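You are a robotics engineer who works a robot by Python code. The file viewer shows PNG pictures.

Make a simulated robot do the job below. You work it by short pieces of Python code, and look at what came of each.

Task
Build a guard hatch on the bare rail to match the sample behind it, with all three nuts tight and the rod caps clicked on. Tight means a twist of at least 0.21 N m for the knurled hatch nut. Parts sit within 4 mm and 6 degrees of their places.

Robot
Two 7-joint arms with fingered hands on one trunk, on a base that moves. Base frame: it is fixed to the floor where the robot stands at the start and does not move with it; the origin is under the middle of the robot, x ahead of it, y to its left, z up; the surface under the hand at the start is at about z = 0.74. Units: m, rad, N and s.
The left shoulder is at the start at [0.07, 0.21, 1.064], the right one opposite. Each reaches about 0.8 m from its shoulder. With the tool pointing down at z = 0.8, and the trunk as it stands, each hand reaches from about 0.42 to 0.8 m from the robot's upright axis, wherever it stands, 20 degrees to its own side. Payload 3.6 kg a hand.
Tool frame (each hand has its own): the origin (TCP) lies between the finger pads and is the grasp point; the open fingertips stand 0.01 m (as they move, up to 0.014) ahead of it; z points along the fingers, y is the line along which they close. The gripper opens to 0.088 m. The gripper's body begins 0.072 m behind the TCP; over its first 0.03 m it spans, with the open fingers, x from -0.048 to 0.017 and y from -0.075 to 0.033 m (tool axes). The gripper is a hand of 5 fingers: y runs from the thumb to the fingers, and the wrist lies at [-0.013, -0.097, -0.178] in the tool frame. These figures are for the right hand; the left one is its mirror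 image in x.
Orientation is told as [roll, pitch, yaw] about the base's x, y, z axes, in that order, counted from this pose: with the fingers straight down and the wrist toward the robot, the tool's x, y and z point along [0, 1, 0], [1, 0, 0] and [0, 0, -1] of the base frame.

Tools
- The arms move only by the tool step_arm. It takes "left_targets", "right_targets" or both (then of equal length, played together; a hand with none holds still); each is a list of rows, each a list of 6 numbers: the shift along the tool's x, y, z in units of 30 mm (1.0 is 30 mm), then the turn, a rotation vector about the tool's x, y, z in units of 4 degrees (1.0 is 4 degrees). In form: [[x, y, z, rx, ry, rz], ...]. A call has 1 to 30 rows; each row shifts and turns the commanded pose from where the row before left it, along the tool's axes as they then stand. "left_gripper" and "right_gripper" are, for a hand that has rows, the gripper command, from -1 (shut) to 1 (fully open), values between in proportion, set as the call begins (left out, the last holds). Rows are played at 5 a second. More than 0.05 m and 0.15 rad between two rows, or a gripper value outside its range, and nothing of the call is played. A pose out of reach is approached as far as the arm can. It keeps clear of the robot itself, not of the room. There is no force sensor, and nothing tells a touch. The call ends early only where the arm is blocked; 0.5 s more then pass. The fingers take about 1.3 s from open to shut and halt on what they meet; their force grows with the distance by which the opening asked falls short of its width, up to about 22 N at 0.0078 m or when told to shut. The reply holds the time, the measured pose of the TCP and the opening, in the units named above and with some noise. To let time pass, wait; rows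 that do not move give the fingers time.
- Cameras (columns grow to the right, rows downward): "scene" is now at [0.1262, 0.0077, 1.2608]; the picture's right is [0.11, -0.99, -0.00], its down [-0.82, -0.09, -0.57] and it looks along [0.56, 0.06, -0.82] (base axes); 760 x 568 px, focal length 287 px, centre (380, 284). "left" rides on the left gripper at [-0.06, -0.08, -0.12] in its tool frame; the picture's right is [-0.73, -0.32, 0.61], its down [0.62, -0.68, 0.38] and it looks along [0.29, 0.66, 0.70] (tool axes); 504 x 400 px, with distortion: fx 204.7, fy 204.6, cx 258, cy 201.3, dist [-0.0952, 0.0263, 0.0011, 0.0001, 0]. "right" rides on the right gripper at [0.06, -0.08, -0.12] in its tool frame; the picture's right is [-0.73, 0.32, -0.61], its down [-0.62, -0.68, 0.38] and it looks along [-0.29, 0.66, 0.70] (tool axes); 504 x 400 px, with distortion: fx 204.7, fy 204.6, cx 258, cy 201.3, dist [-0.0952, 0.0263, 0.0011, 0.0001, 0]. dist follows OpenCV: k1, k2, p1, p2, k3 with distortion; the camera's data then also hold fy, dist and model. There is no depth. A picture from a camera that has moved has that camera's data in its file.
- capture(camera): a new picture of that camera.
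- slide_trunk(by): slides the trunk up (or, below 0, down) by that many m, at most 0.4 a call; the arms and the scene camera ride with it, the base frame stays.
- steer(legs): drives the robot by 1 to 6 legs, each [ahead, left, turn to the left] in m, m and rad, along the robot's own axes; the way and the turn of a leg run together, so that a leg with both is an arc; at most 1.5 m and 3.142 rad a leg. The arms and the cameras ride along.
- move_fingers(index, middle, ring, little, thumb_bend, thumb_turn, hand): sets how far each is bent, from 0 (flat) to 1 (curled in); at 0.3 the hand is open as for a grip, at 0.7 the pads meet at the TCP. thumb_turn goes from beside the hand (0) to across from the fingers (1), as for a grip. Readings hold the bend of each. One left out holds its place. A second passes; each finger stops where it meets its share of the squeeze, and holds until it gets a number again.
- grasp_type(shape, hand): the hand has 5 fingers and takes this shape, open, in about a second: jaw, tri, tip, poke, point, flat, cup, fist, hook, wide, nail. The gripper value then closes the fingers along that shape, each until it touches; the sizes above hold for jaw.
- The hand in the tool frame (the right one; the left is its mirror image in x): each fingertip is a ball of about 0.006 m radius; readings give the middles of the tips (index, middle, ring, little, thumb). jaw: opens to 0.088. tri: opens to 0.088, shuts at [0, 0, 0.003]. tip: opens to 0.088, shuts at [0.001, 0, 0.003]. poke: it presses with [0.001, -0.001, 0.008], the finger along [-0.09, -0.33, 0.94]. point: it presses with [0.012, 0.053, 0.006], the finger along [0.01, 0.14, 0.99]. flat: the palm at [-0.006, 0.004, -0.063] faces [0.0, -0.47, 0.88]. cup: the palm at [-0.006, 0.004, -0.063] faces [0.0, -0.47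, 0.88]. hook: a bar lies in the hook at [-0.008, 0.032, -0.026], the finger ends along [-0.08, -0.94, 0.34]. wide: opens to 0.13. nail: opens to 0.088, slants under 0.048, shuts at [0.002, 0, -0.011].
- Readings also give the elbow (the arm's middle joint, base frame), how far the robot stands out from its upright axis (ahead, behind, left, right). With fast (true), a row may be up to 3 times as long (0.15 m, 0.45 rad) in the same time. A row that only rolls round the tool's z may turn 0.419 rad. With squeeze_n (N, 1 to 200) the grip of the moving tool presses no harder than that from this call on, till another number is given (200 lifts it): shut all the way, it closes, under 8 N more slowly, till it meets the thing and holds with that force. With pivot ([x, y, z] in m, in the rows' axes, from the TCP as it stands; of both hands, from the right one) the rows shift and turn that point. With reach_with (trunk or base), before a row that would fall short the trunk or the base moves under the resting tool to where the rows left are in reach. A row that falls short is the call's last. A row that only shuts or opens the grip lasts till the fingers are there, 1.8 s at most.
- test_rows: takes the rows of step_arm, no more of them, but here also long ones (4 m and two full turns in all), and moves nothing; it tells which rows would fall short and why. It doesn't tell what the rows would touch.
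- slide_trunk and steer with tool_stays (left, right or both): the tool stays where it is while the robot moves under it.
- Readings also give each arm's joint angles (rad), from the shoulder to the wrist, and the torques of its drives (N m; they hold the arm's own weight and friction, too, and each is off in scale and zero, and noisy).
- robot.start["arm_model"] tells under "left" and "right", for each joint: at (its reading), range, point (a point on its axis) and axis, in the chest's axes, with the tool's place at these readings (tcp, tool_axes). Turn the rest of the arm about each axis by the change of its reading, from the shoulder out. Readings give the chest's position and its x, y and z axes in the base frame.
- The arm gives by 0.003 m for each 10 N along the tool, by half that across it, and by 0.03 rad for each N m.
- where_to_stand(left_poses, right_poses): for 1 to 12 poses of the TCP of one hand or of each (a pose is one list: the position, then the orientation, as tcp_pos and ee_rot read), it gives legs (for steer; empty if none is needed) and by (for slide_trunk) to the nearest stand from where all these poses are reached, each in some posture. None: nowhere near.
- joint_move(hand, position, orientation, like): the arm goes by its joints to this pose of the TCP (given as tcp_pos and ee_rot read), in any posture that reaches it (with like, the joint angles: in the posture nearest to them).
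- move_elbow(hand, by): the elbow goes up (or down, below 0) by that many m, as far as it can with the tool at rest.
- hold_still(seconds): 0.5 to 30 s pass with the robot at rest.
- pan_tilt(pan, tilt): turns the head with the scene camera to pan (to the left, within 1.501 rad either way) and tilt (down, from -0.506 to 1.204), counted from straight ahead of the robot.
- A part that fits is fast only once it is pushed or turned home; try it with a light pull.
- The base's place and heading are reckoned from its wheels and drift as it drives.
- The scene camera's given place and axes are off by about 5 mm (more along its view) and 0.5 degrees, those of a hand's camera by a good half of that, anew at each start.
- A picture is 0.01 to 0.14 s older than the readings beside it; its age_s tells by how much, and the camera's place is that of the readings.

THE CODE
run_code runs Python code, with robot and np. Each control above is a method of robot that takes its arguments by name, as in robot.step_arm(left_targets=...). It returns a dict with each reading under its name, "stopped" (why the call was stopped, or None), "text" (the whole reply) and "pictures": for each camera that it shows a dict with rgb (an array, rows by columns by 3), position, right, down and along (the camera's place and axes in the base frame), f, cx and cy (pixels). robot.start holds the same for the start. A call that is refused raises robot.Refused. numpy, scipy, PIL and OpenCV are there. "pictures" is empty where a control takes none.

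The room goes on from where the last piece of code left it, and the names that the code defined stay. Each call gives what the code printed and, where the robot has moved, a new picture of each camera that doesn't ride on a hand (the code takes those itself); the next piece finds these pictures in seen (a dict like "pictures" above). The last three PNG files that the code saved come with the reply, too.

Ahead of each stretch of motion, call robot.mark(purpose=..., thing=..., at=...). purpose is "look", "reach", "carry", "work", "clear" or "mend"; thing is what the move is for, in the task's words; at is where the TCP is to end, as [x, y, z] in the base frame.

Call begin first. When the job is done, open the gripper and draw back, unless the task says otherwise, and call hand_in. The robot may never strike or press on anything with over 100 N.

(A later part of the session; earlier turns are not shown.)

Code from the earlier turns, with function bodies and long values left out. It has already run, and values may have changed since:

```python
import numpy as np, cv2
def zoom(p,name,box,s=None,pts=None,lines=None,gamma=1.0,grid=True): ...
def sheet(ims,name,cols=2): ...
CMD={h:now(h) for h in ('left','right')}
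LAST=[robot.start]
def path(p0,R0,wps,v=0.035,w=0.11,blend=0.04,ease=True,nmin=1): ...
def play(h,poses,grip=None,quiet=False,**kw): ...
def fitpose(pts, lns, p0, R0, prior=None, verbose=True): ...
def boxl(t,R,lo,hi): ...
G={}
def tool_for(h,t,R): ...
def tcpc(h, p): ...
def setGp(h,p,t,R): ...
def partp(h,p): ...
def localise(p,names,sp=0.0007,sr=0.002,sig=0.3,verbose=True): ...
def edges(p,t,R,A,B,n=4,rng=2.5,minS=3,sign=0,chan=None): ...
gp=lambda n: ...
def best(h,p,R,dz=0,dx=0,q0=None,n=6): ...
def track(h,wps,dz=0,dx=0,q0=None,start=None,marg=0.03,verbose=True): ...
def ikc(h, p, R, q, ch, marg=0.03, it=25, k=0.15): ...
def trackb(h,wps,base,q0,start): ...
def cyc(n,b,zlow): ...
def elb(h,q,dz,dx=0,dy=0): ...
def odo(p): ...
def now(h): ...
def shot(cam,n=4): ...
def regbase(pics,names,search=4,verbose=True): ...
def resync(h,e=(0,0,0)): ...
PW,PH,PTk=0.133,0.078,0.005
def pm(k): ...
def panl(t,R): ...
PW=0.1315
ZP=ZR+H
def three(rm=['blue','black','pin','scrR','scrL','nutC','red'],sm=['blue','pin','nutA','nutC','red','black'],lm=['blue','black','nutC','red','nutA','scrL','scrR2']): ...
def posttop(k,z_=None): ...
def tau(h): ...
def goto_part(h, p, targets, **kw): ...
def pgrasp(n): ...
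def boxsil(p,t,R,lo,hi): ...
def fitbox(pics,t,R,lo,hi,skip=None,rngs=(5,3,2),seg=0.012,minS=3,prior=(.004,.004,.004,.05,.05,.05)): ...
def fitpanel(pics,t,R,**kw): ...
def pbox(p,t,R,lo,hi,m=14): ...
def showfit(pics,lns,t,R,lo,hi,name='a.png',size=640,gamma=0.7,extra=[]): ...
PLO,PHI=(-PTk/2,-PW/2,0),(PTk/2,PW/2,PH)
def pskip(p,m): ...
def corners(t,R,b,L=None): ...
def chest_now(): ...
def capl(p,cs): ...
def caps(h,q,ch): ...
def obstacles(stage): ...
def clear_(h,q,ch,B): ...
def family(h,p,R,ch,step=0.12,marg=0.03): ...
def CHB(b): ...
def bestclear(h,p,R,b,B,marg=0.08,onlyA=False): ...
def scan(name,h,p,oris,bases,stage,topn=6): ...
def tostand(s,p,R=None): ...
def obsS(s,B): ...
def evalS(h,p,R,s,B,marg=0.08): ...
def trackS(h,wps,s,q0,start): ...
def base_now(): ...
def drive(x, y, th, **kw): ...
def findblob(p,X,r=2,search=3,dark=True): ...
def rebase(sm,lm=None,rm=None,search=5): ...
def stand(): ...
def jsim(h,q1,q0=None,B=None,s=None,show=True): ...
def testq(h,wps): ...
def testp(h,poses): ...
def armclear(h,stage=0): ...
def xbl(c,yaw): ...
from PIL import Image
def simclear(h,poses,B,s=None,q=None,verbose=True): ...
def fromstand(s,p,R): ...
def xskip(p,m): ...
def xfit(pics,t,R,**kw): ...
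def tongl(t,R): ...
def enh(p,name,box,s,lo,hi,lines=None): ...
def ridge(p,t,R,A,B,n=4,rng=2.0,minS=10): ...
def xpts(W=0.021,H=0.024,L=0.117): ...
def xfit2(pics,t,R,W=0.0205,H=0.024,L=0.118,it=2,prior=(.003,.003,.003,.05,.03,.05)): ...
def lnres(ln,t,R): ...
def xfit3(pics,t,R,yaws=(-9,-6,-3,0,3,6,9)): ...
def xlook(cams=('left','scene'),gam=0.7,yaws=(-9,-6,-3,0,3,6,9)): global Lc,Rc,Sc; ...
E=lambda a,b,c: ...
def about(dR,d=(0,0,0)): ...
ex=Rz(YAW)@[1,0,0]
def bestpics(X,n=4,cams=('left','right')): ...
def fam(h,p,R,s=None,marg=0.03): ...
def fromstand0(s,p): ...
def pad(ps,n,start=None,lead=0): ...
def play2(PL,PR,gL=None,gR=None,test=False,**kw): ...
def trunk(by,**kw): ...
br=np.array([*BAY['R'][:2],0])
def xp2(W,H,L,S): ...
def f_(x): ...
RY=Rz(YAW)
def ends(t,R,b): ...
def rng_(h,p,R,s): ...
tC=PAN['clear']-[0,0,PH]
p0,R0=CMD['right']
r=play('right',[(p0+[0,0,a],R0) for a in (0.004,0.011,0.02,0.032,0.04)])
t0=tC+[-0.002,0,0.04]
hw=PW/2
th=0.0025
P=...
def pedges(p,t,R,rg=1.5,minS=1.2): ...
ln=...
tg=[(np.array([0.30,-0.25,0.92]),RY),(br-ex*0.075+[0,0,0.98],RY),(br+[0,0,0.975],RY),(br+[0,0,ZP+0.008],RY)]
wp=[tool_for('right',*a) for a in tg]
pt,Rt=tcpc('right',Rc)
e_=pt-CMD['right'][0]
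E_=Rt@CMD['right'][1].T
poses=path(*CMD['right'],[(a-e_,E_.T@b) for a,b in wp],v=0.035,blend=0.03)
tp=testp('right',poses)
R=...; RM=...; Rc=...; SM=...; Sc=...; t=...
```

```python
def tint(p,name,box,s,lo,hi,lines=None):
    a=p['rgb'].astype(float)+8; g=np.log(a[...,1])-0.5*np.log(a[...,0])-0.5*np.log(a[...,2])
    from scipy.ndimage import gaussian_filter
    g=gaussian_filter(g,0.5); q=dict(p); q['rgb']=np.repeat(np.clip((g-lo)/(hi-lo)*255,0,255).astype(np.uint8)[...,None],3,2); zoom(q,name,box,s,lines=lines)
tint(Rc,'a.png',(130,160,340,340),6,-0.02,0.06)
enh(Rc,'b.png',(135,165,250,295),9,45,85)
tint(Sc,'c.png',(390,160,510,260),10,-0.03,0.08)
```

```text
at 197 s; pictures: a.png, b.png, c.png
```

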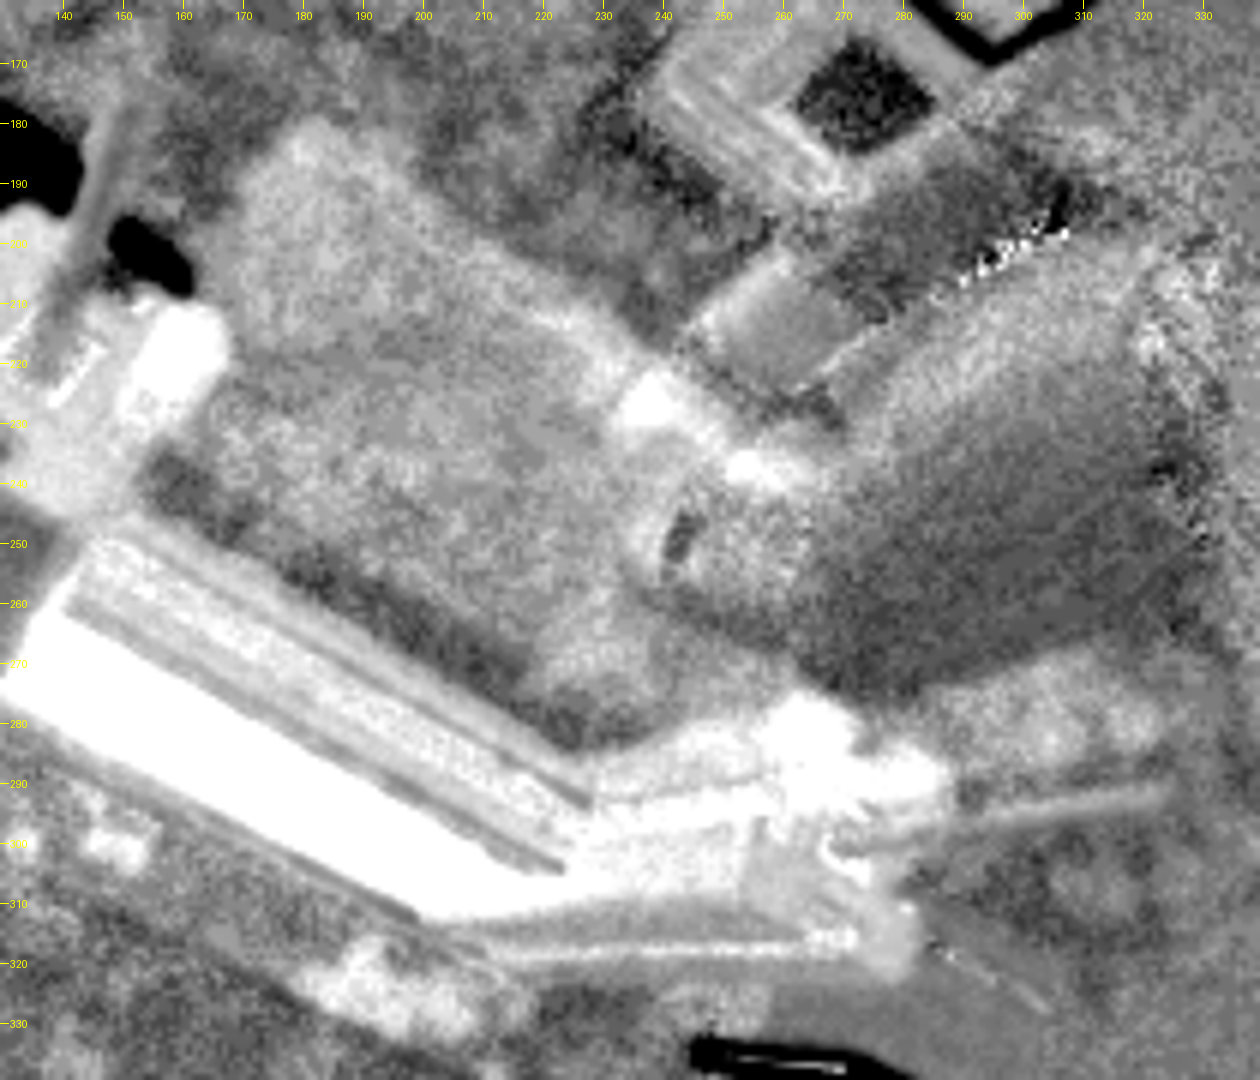

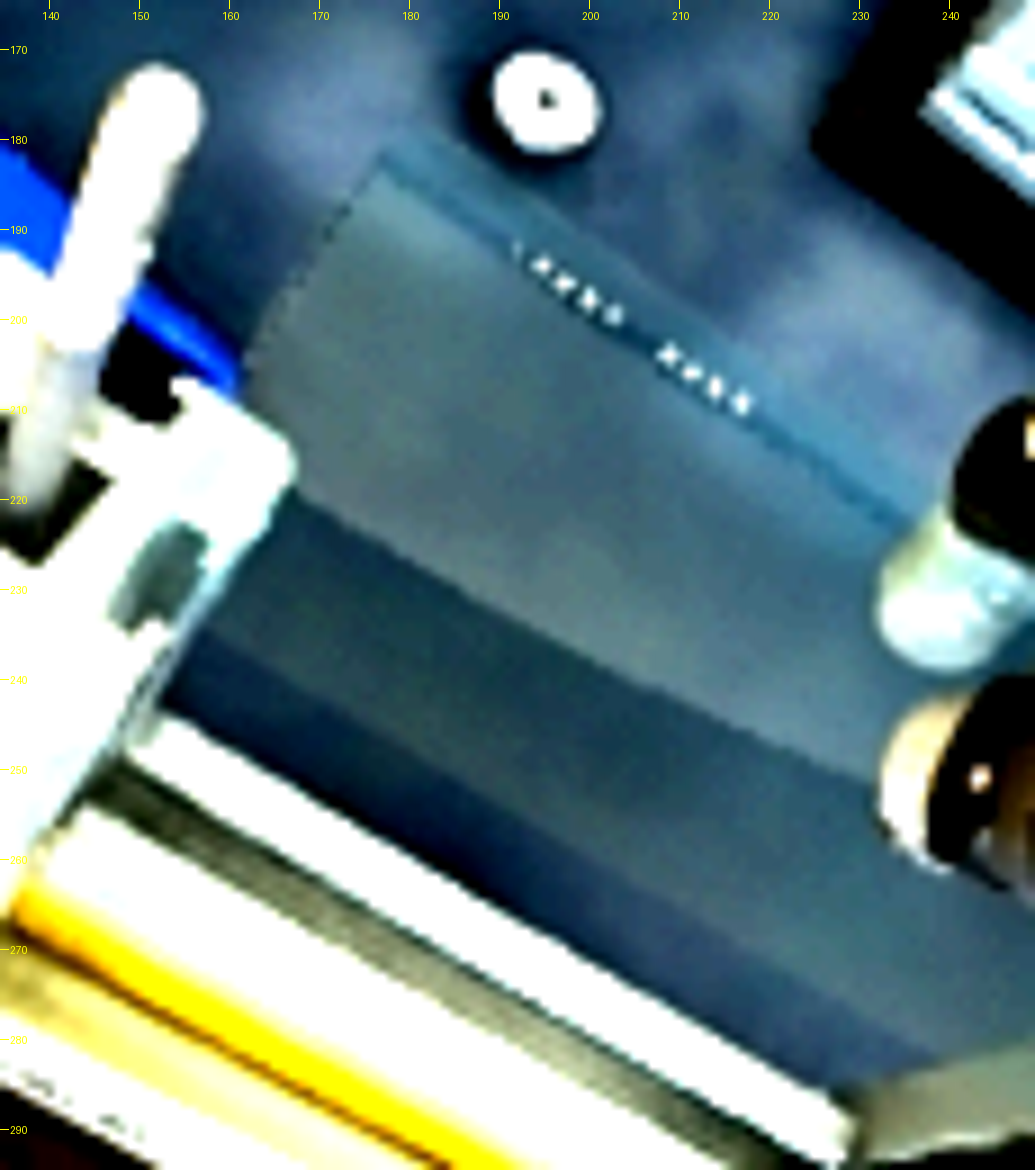

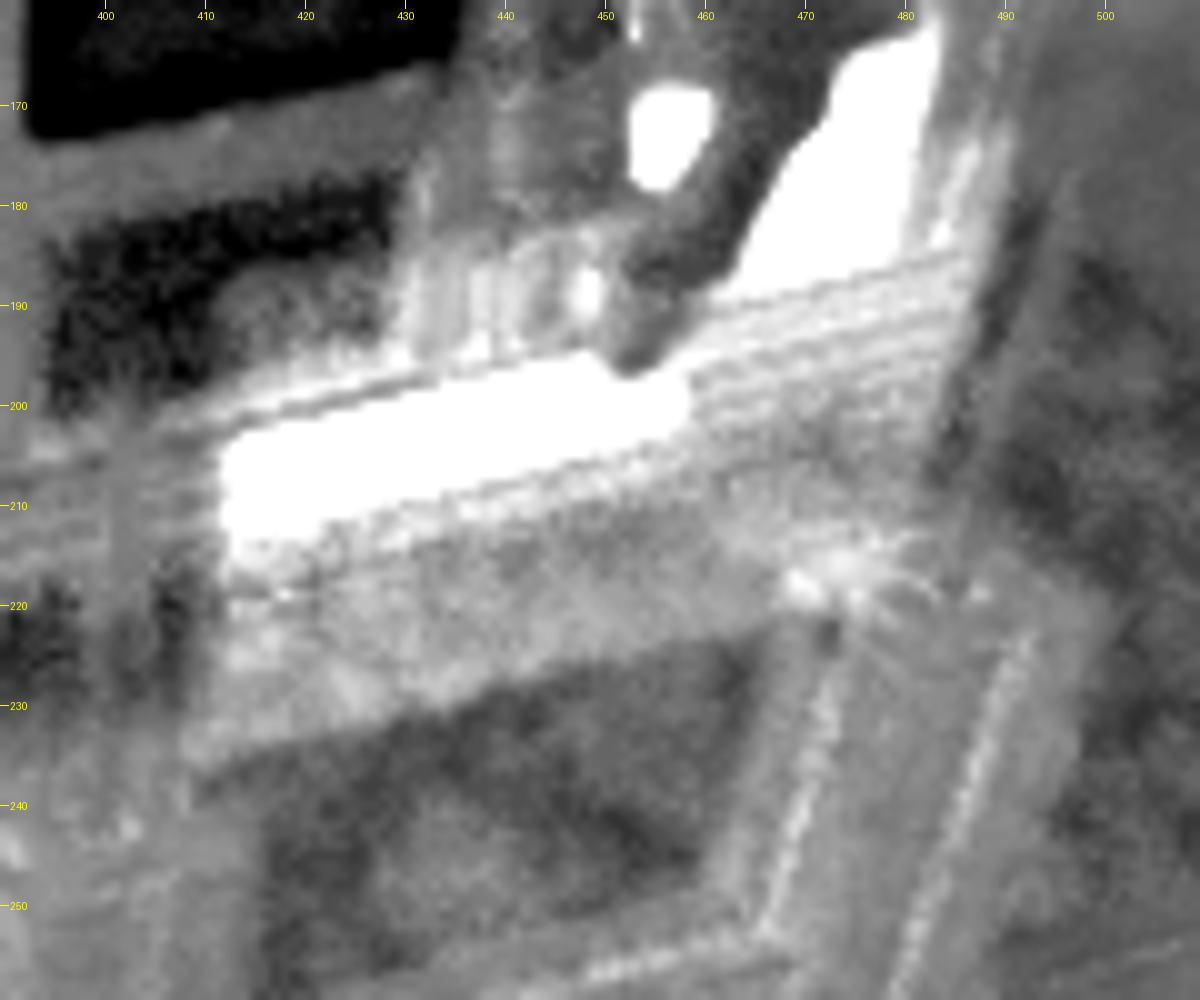

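```python
LE=((-th,hw,0),(-th,hw,PH)); RE=((-th,-hw,0),(-th,-hw,PH)); BE=((-th,-hw,0),(-th,hw,0)); TE=((-th,-hw,PH),(-th,hw,PH))
P=[(Rc,(-th,hw,PH),(176.5,181.5)),(Rc,(-th,-hw,PH),(324.3,282.3))]
ln=[(Rc,*LE,(172,188)),(Rc,*LE,(163,203)),(Rc,*LE,(155.5,215)),(Rc,*BE,(158,234.5)),(Rc,*BE,(200,258.5)),(Rc,*BE,(236,281)),(Rc,*TE,(195,194)),(Rc,*TE,(217,209.5)),(Rc,*TE,(308,272)),(Rc,*RE,(305,286)),(Rc,*RE,(287,289.5))]
t,R=fitpose(P,ln,t,R)
def cfit(p,t,R,it=2,rg=2.0,extra=[],prior=(.003,.003,.002,.03,.08,.05)):
    for k in range(it):
        ln=edges(p,t,R,(-th,hw,0.028),(-th,hw,PH-0.003),3,rng=rg,minS=0.8)+edges(p,t,R,(-th,hw,0.002),(-th,hw,0.018),1,rng=rg,minS=3)
        ln+=edges(p,t,R,(-th,-0.03,0),(-th,0.05,0),5,rng=rg,minS=0.8)+edges(p,t,R,(-th,-hw,0.004),(-th,-hw,PH-0.003),4,rng=rg,minS=0.6)
        ln+=ridge(p,t,R,(-th,0.02,PH),(-th,0.052,PH),2,rng=rg,minS=3)+ridge(p,t,R,(-th,-0.049,PH),(-th,-0.062,PH),1,rng=rg,minS=3)
        t,R=fitpose([],ln+extra,t,R,prior=prior,verbose=k==it-1); rg=1.3
    return t,R,ln
t2,R2,ln2=cfit(Rc,t,R,rg=1.5)
def pends(t,R,b):
    for sg,n in ((1,'left'),(-1,'right')):
        a=RY.T@(t+R@[0,sg*hw,0]-b); print(n,'corner dx %.1f dy %.1f z %.1f'%(a[0]*1000,(a[1]-sg*hw)*1000,(a[2]-ZP)*1000))
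pends(t,R,br); pends(t2,R2,br)
enh(Rc,'a.png',(130,160,340,340),6,30,150,lines=boxl(t,R,PLO,PHI)); tint(Sc,'c.png',(390,160,510,260),10,-0.03,0.08,lines=boxl(t,R,PLO,PHI))
```

```text
pose [ 0.4292 -0.0638  0.9592] rpy [ 2.04  2.75 -1.01] sd [0.3 0.4 0.6] [0.41 0.3  0.3 ] 
 res [ 0.1 -0.1 -0.3 -0.1 -0.3  0.2  0.2 -0.2  0.5 -0.8  0.2  0.  -0.4 -0.3 -0.6]
pose [ 0.4286 -0.064   0.9591] rpy [ 2.05  3.15 -1.06] sd [0.7 0.5 1.9] [0.56 0.58 0.52] 
 res [-0.4 -0.8  0.7  0.5 -0.   0.  -0.   0.  -0.   0.  -0.  -0.  -0.  -0.  -0.  -0. ]
left corner dx -3.1 dy 1.6 z 11.6
right corner dx 0.1 dy 1.7 z 6.9
left corner dx -3.6 dy 1.4 z 11.5
right corner dx -0.6 dy 1.5 z 6.8
at 197 s; pictures: a.png, c.png
```

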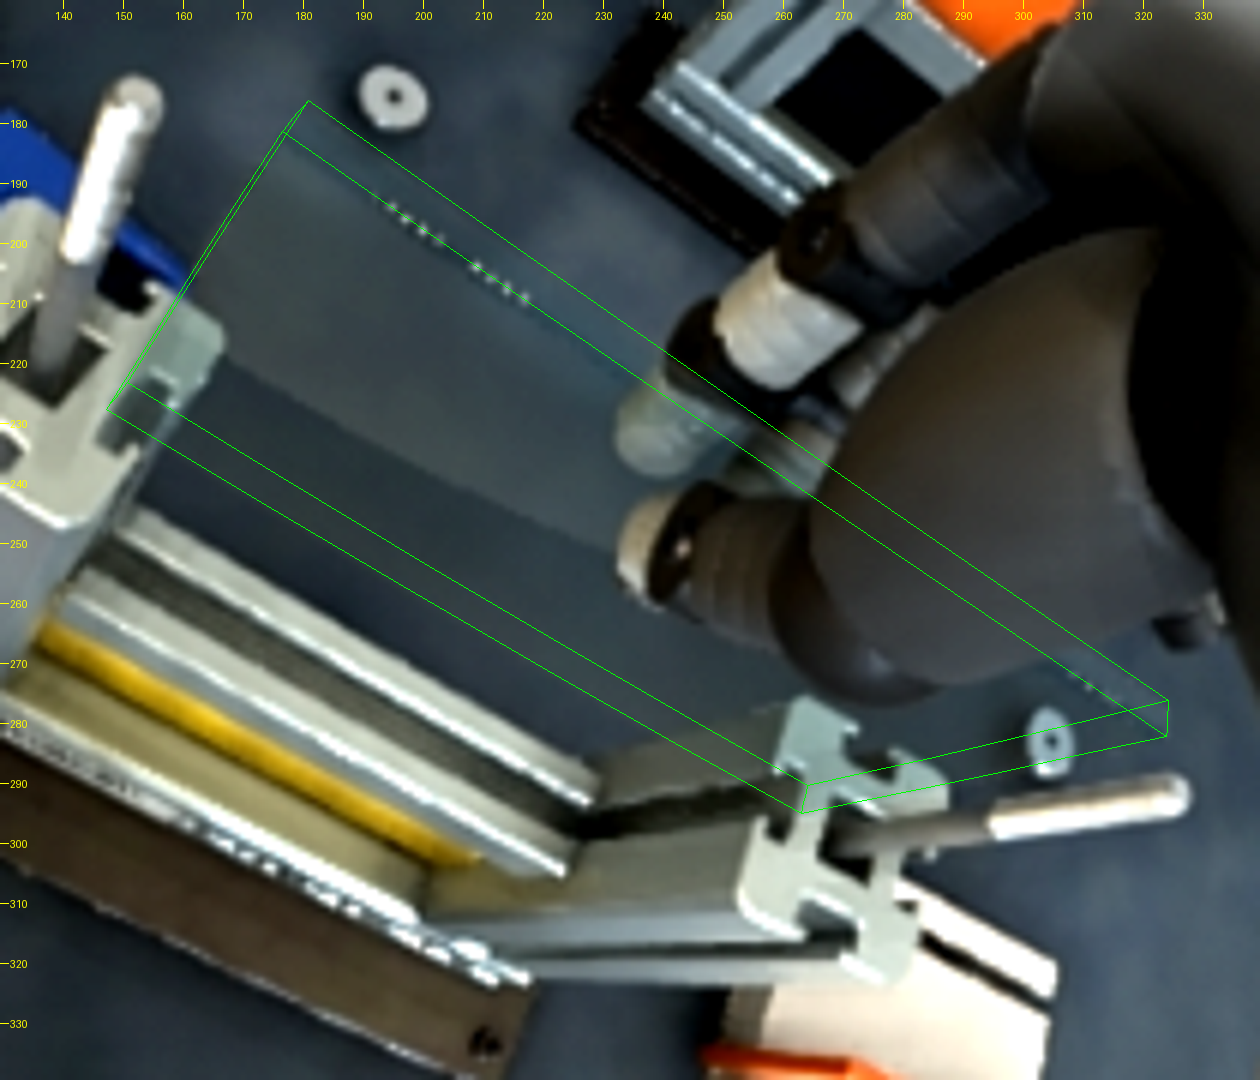

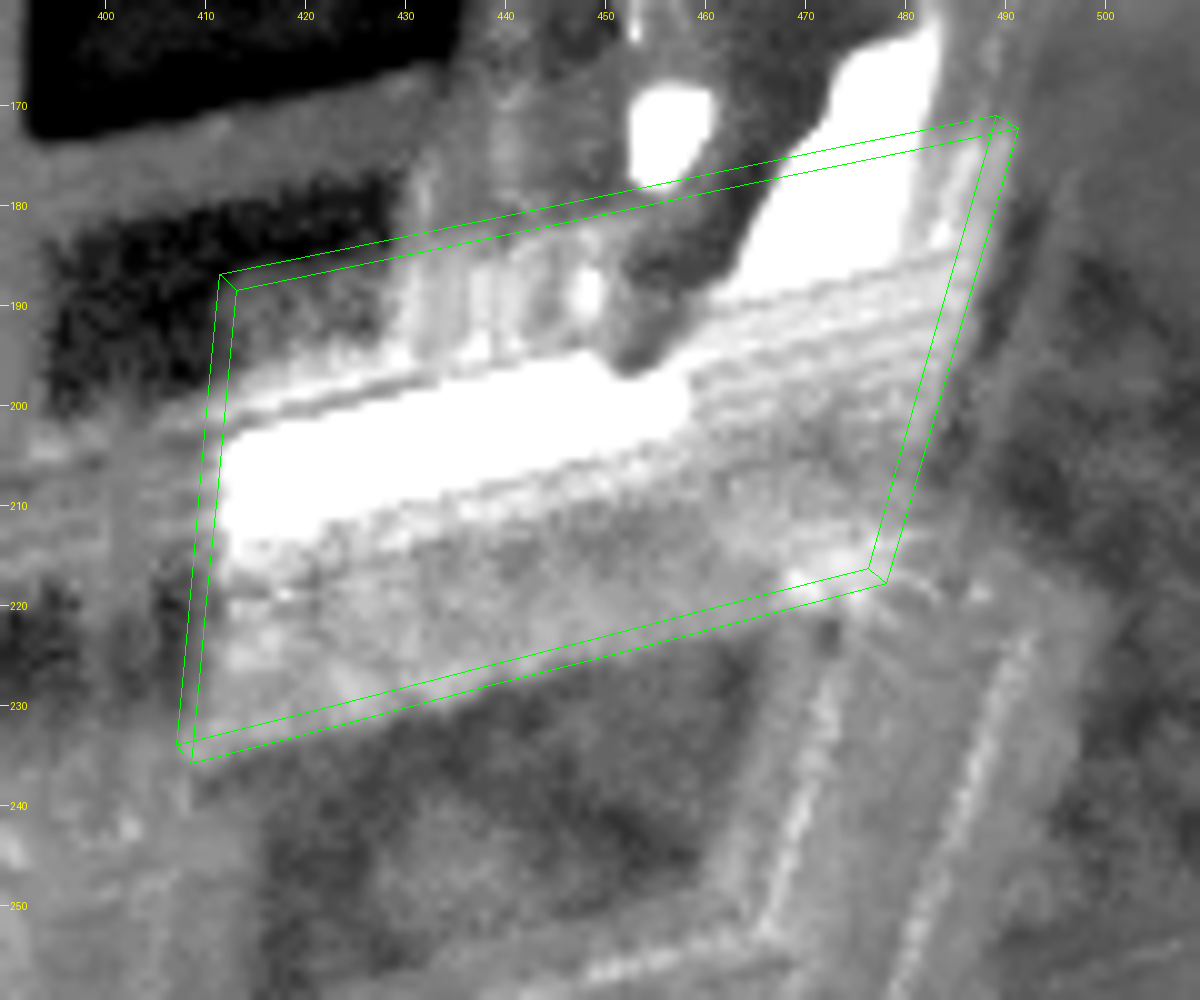

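```python
setGp('right',Rc,np.array([0.4288,-0.0641,0.9586]),E(1.5,2.9,-0.85))
goto_part('right',Rc,[(br+[0,0,ZP+0.003],RY)],v=0.004,w=0.03)
Rc=localise(shot('right',12),RM); Sc=localise(shot('scene',12),SM)
t,R=partp('right',Rc); print(LAST[0]['right_fingertips']); pends(t,R,br)
t2,R2,ln2=cfit(Rc,t,R); pends(t2,R2,br)
q=dict(Rc); q['rgb']=np.clip((Rc['rgb'].astype(float)-30)/120*255,0,255).astype(np.uint8); q.pop('f32',None)
ims=[]
for bx in ((135,200,185,250),(240,265,295,320)):
    for L0 in (None,boxl(t,R,PLO,PHI)):
        zoom(Rc,'tmp.png',bx,11,lines=L0,gamma=0.8); ims.append(Image.open('tmp.png').copy())
import os; os.remove('tmp.png'); sheet(ims,'b.png',2)
enh(Rc,'a.png',(130,160,340,340),6,35,110,lines=boxl(t,R,PLO,PHI)); tint(Sc,'c.png',(390,160,510,260),10,-0.03,0.08,lines=boxl(t,R,PLO,PHI))
```

```text
right t=198.0 stop: None p [ 0.4331 -0.0653  1.0173] err mm [-0.7  2.2  0.5] rot err deg [0.02 0.25 0.17] w 0.0 bend [0.69, 0.7, 1.0, 1.0, 0.67, 1.0]
    q [0.096, 2.22, 0.185, 2.272, 1.672, -0.885, 1.03] tau [8.15, 8.57, 6.41, -2.43, -0.51, 0.64, 0.08] elbow [0.087, -0.2289, 1.2265] chest z 1.0385
loc right 5 [-0.3 -0.4  0. ] [-0.01  0.01 -0.07] res [0.1 0.1 0.1 0.3 0.7]
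loc scene 4 [0.2 0.2 0.1] [-0.03 -0.05  0.01] res [0.3 0.2 0.2 0.8]
part [ 0.4297 -0.0663  0.9533] [-0.25  0.05 -2.3 ]
[[0.0085, 0.0037, 0.0037], [-0.0079, 0.0051, 0.0036], [-0.0202, -0.0037, -0.0555], [-0.0311, -0.0051, -0.0586], [0.0002, -0.0094, 0.0027]]
left corner dx -1.2 dy -0.8 z 3.1
right corner dx -0.7 dy -0.8 z 3.6
pose [ 0.4284 -0.0647  0.9556] rpy [ 1.31  0.29 -2.39] sd [0.4 0.4 1.1] [0.42 0.29 0.45] 
 res [ 0.5 -0.2  0.  -0.3  0.   0.   0.1 -0.   0.5 -0.7  0.2  0.1 -0.1 -0.  -0.   0.1 -0.  -0.  -0. ]
left corner dx -2.4 dy 0.7 z 7.1
right corner dx -2.2 dy 0.7 z 4.1
at 198 s; pictures: scene, b.png, a.png, c.png
```

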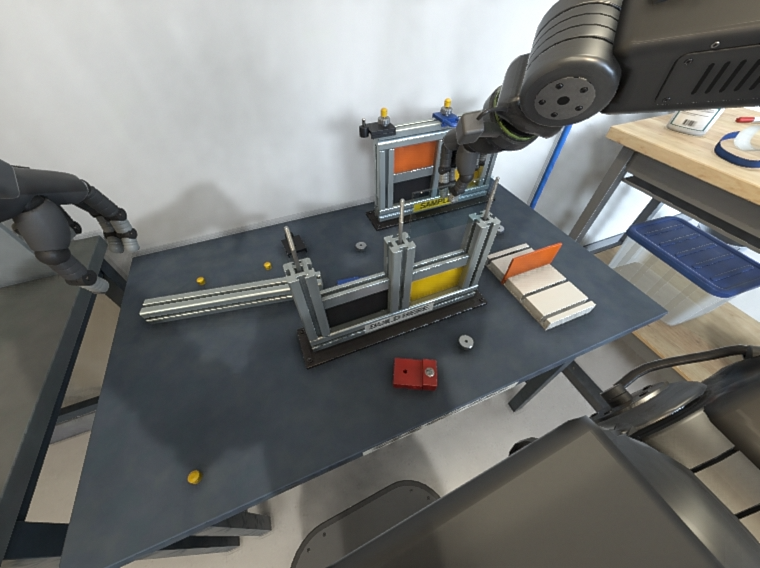

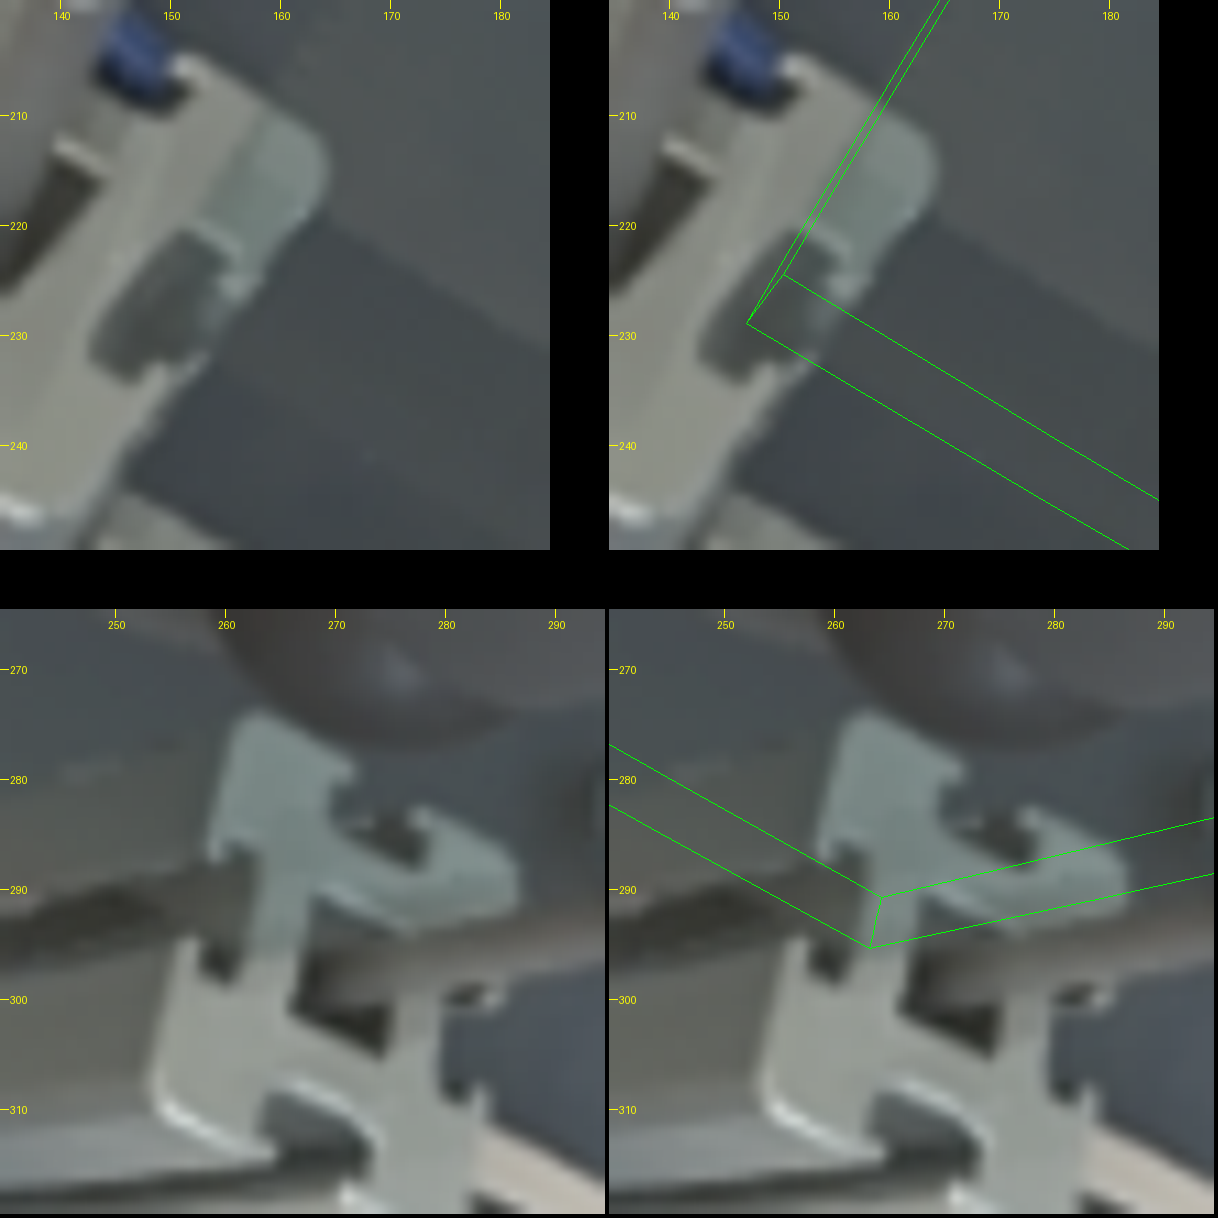

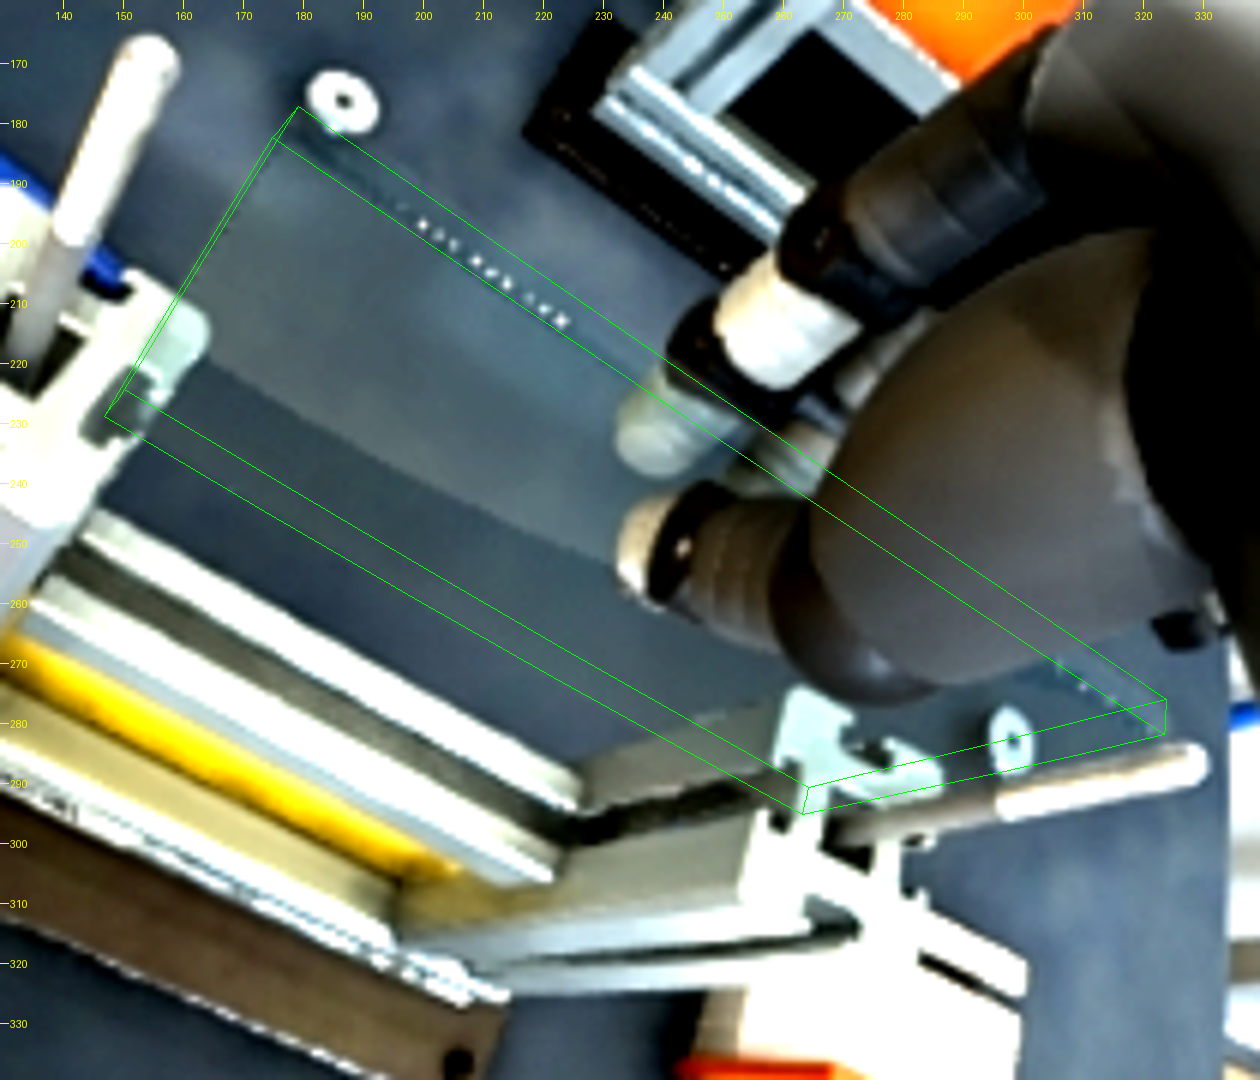

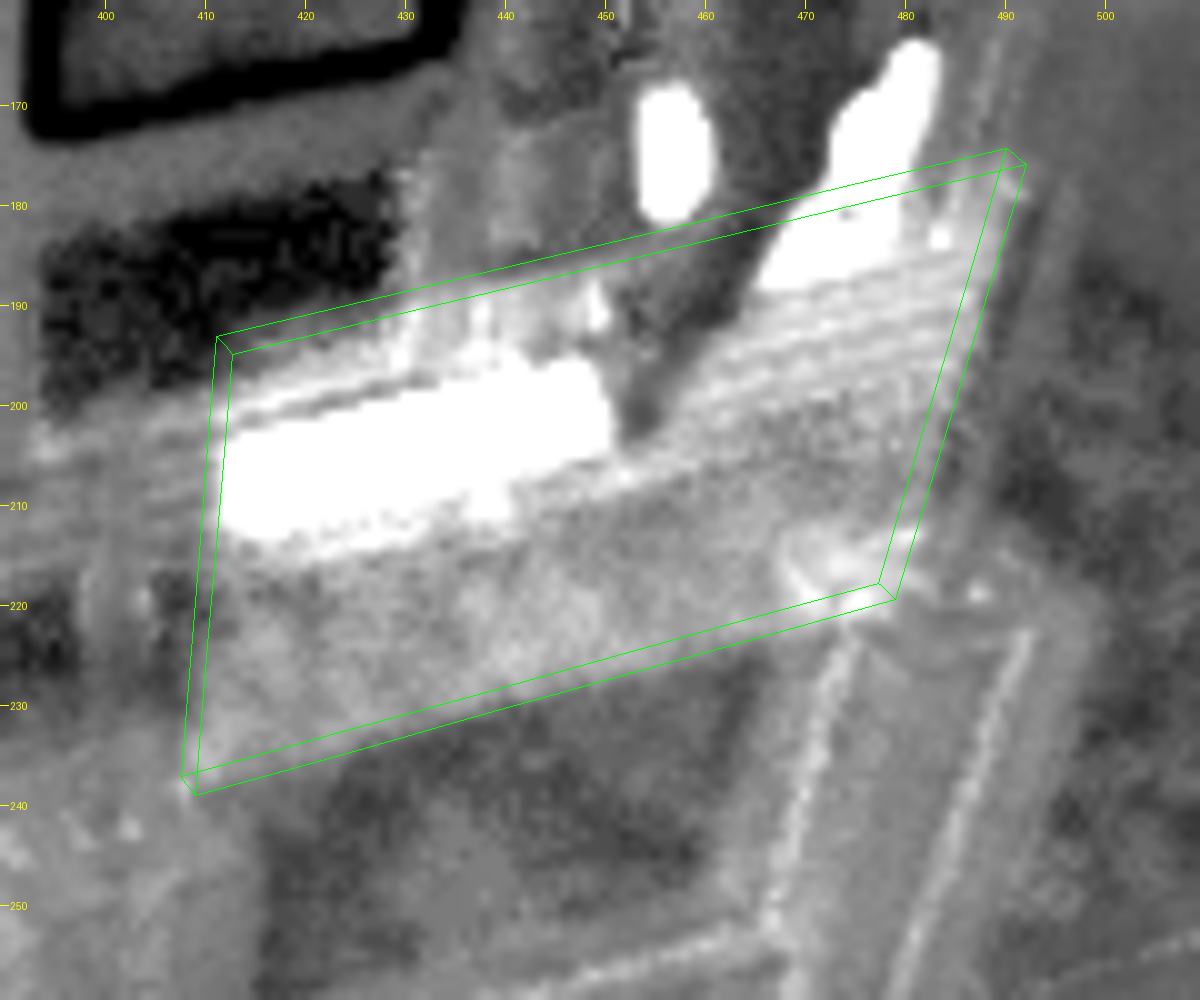

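```python
p0,R0=CMD['right']; d_=np.array([0.0014,0.0004,0])
play('right',[(p0+d_+[0,0,a],R0) for a in (0,-0.002,-0.005,-0.009,-0.013)])
Rc=localise(shot('right',12),RM); Sc=localise(shot('scene',12),SM)
t,R=partp('right',Rc); print(LAST[0]['right_fingertips']); pends(t,R,br)
enh(Rc,'a.png',(130,160,340,340),6,35,130,lines=boxl(t,R,PLO,PHI)); tint(Sc,'c.png',(390,160,510,260),10,-0.03,0.08,lines=boxl(t,R,PLO,PHI))
```

```text
right t=199.5 stop: None p [ 0.4345 -0.0654  1.0044] err mm [-0.7  1.7  0.6] rot err deg [0.18 0.26 0.15] w 0.0 bend [0.69, 0.7, 1.0, 1.0, 0.67, 1.0]
    q [0.075, 2.227, 0.157, 2.293, 1.62, -0.846, 1.07] tau [6.88, 9.6, 7.31, -2.43, -0.55, 0.63, 0.1] elbow [0.0869, -0.2302, 1.2346] chest z 1.0403
loc right 4 [-0.2 -0.2  0.4] [-0.05 -0.01 -0.04] res [0.1 0.2 0.1 0.1]
loc scene 4 [0.2 0.2 0.2] [-0.02 -0.05  0.02] res [0.3 0.2 0.1 1.1]
part [ 0.4312 -0.0661  0.9409] [-0.13  0.05 -2.29]
[[0.0085, 0.0037, 0.0037], [-0.0079, 0.0051, 0.0036], [-0.0202, -0.0037, -0.0555], [-0.0311, -0.0051, -0.0586], [0.0002, -0.0094, 0.0027]]
left corner dx 0.3 dy -0.6 z -9.3
right corner dx 0.8 dy -0.6 z -9.0
at 200 s; pictures: scene, a.png, c.png
```

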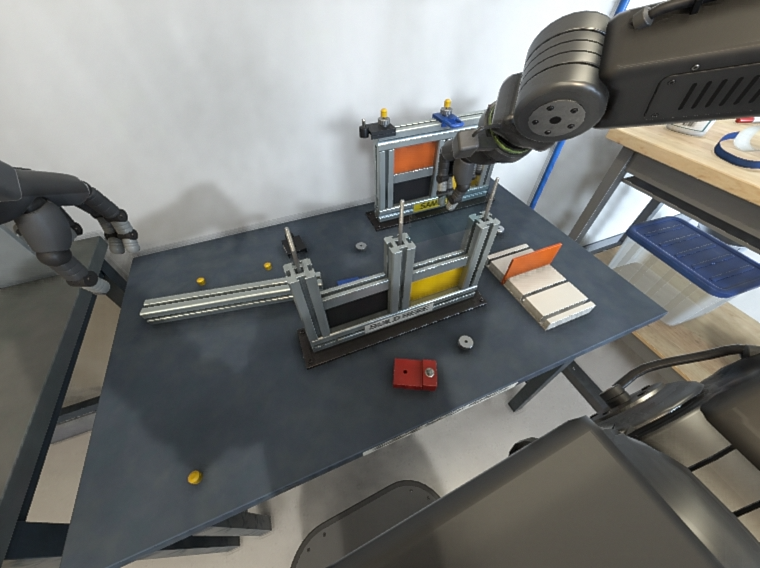

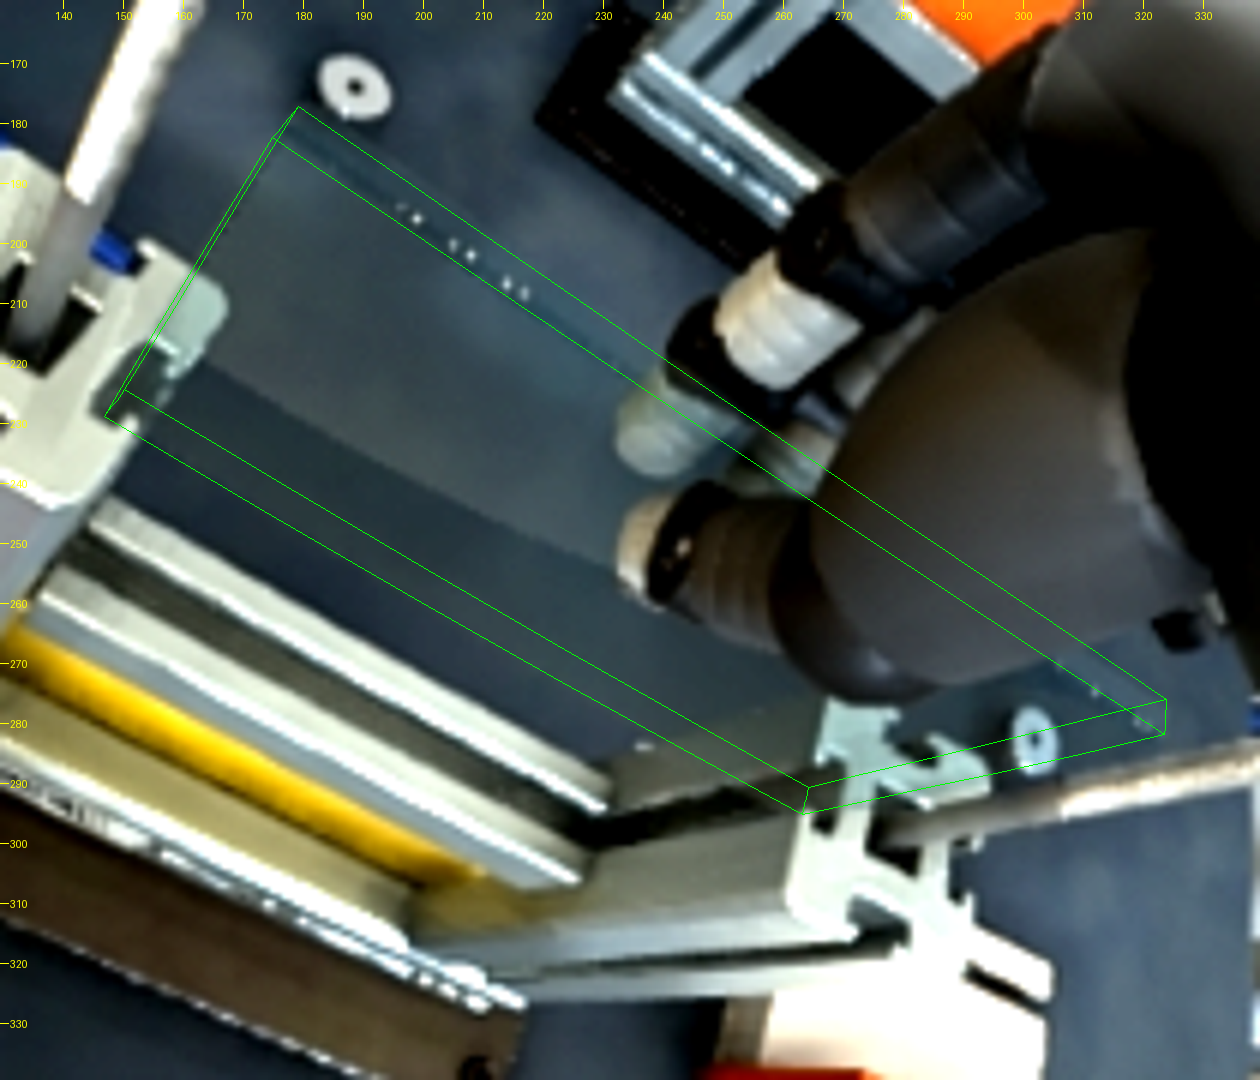

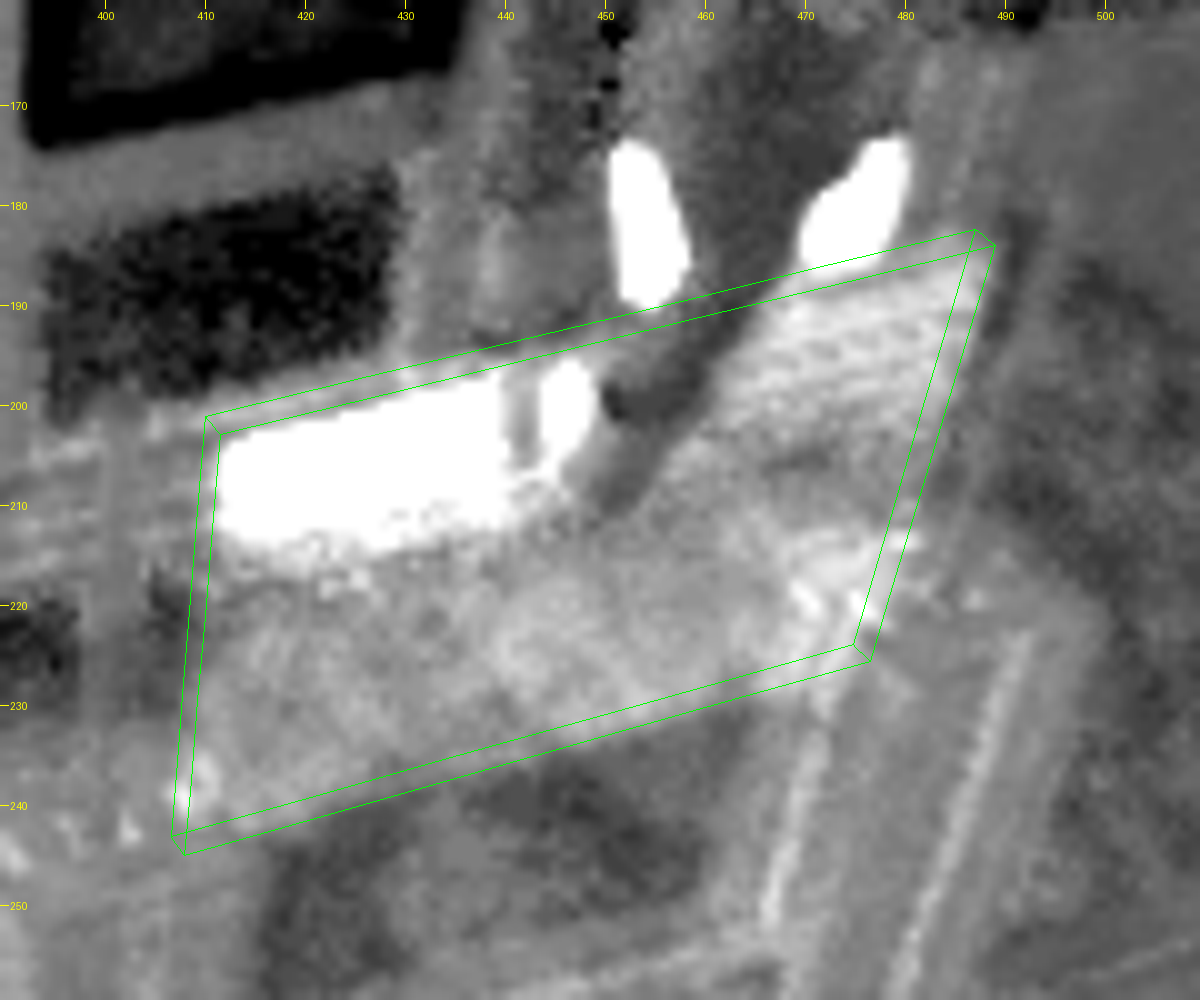

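```python
p0,R0=CMD['right']; dz=0.941-0.873; d_=np.array([-0.0002,0.0002,0])
poses=path(p0,R0,[(p0+d_-[0,0,dz-0.012],R0)],v=0.015)+[(p0+d_-[0,0,dz-a],R0) for a in (0.008,0.004,0.0,-0.001)]
tp=testp('right',poses); print(tp)
if 'every row' in tp:
    play('right',poses)
    Rc=localise(shot('right',12),RM); Sc=localise(shot('scene',12),SM)
    t,R=partp('right',Rc); print(LAST[0]['right_fingertips']); pends(t,R,br)
    enh(Rc,'a.png',(130,160,340,340),6,35,170,lines=boxl(t,R,PLO,PHI)); enh(Rc,'b.png',(130,160,340,340),6,35,170); tint(Sc,'c.png',(390,190,510,290),10,-0.03,0.08,lines=boxl(t,R,PLO,PHI))
```

```text
every row is in reach
right t=201.6 stop: None p [ 0.4334 -0.064   0.9382] err mm [-1.6  2.9  3.4] rot err deg [-0.06  0.12  0.12] w 0.0006 bend [0.7, 0.7, 1.0, 1.0, 0.67, 1.0]
    q [-0.063, 2.178, 0.091, 2.386, 1.285, -0.778, 1.314] tau [3.93, 8.91, 4.4, -0.82, 0.17, 0.24, 0.08] elbow [0.1159, -0.2383, 1.2182] chest z 1.0397
loc right 3 [-0.3 -0.2  0.9] [-0.   -0.04  0.04] res [0.  0.1 0.2]
loc scene 4 [0.2 0.2 0.2] [-0.02 -0.06  0.01] res [0.3 0.2 0.1 0.7]
part [ 0.4303 -0.0647  0.8752] [-0.31 -0.13 -2.24]
[[0.0069, 0.0031, 0.0037], [-0.0073, 0.0056, 0.0029], [-0.0202, -0.0037, -0.0555], [-0.0311, -0.0051, -0.0586], [0.0, -0.0084, 0.0018]]
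left corner dx -0.7 dy 0.8 z -75.2
right corner dx -0.1 dy 0.8 z -74.5
at 202 s; pictures: scene, a.png, b.png, c.png
```

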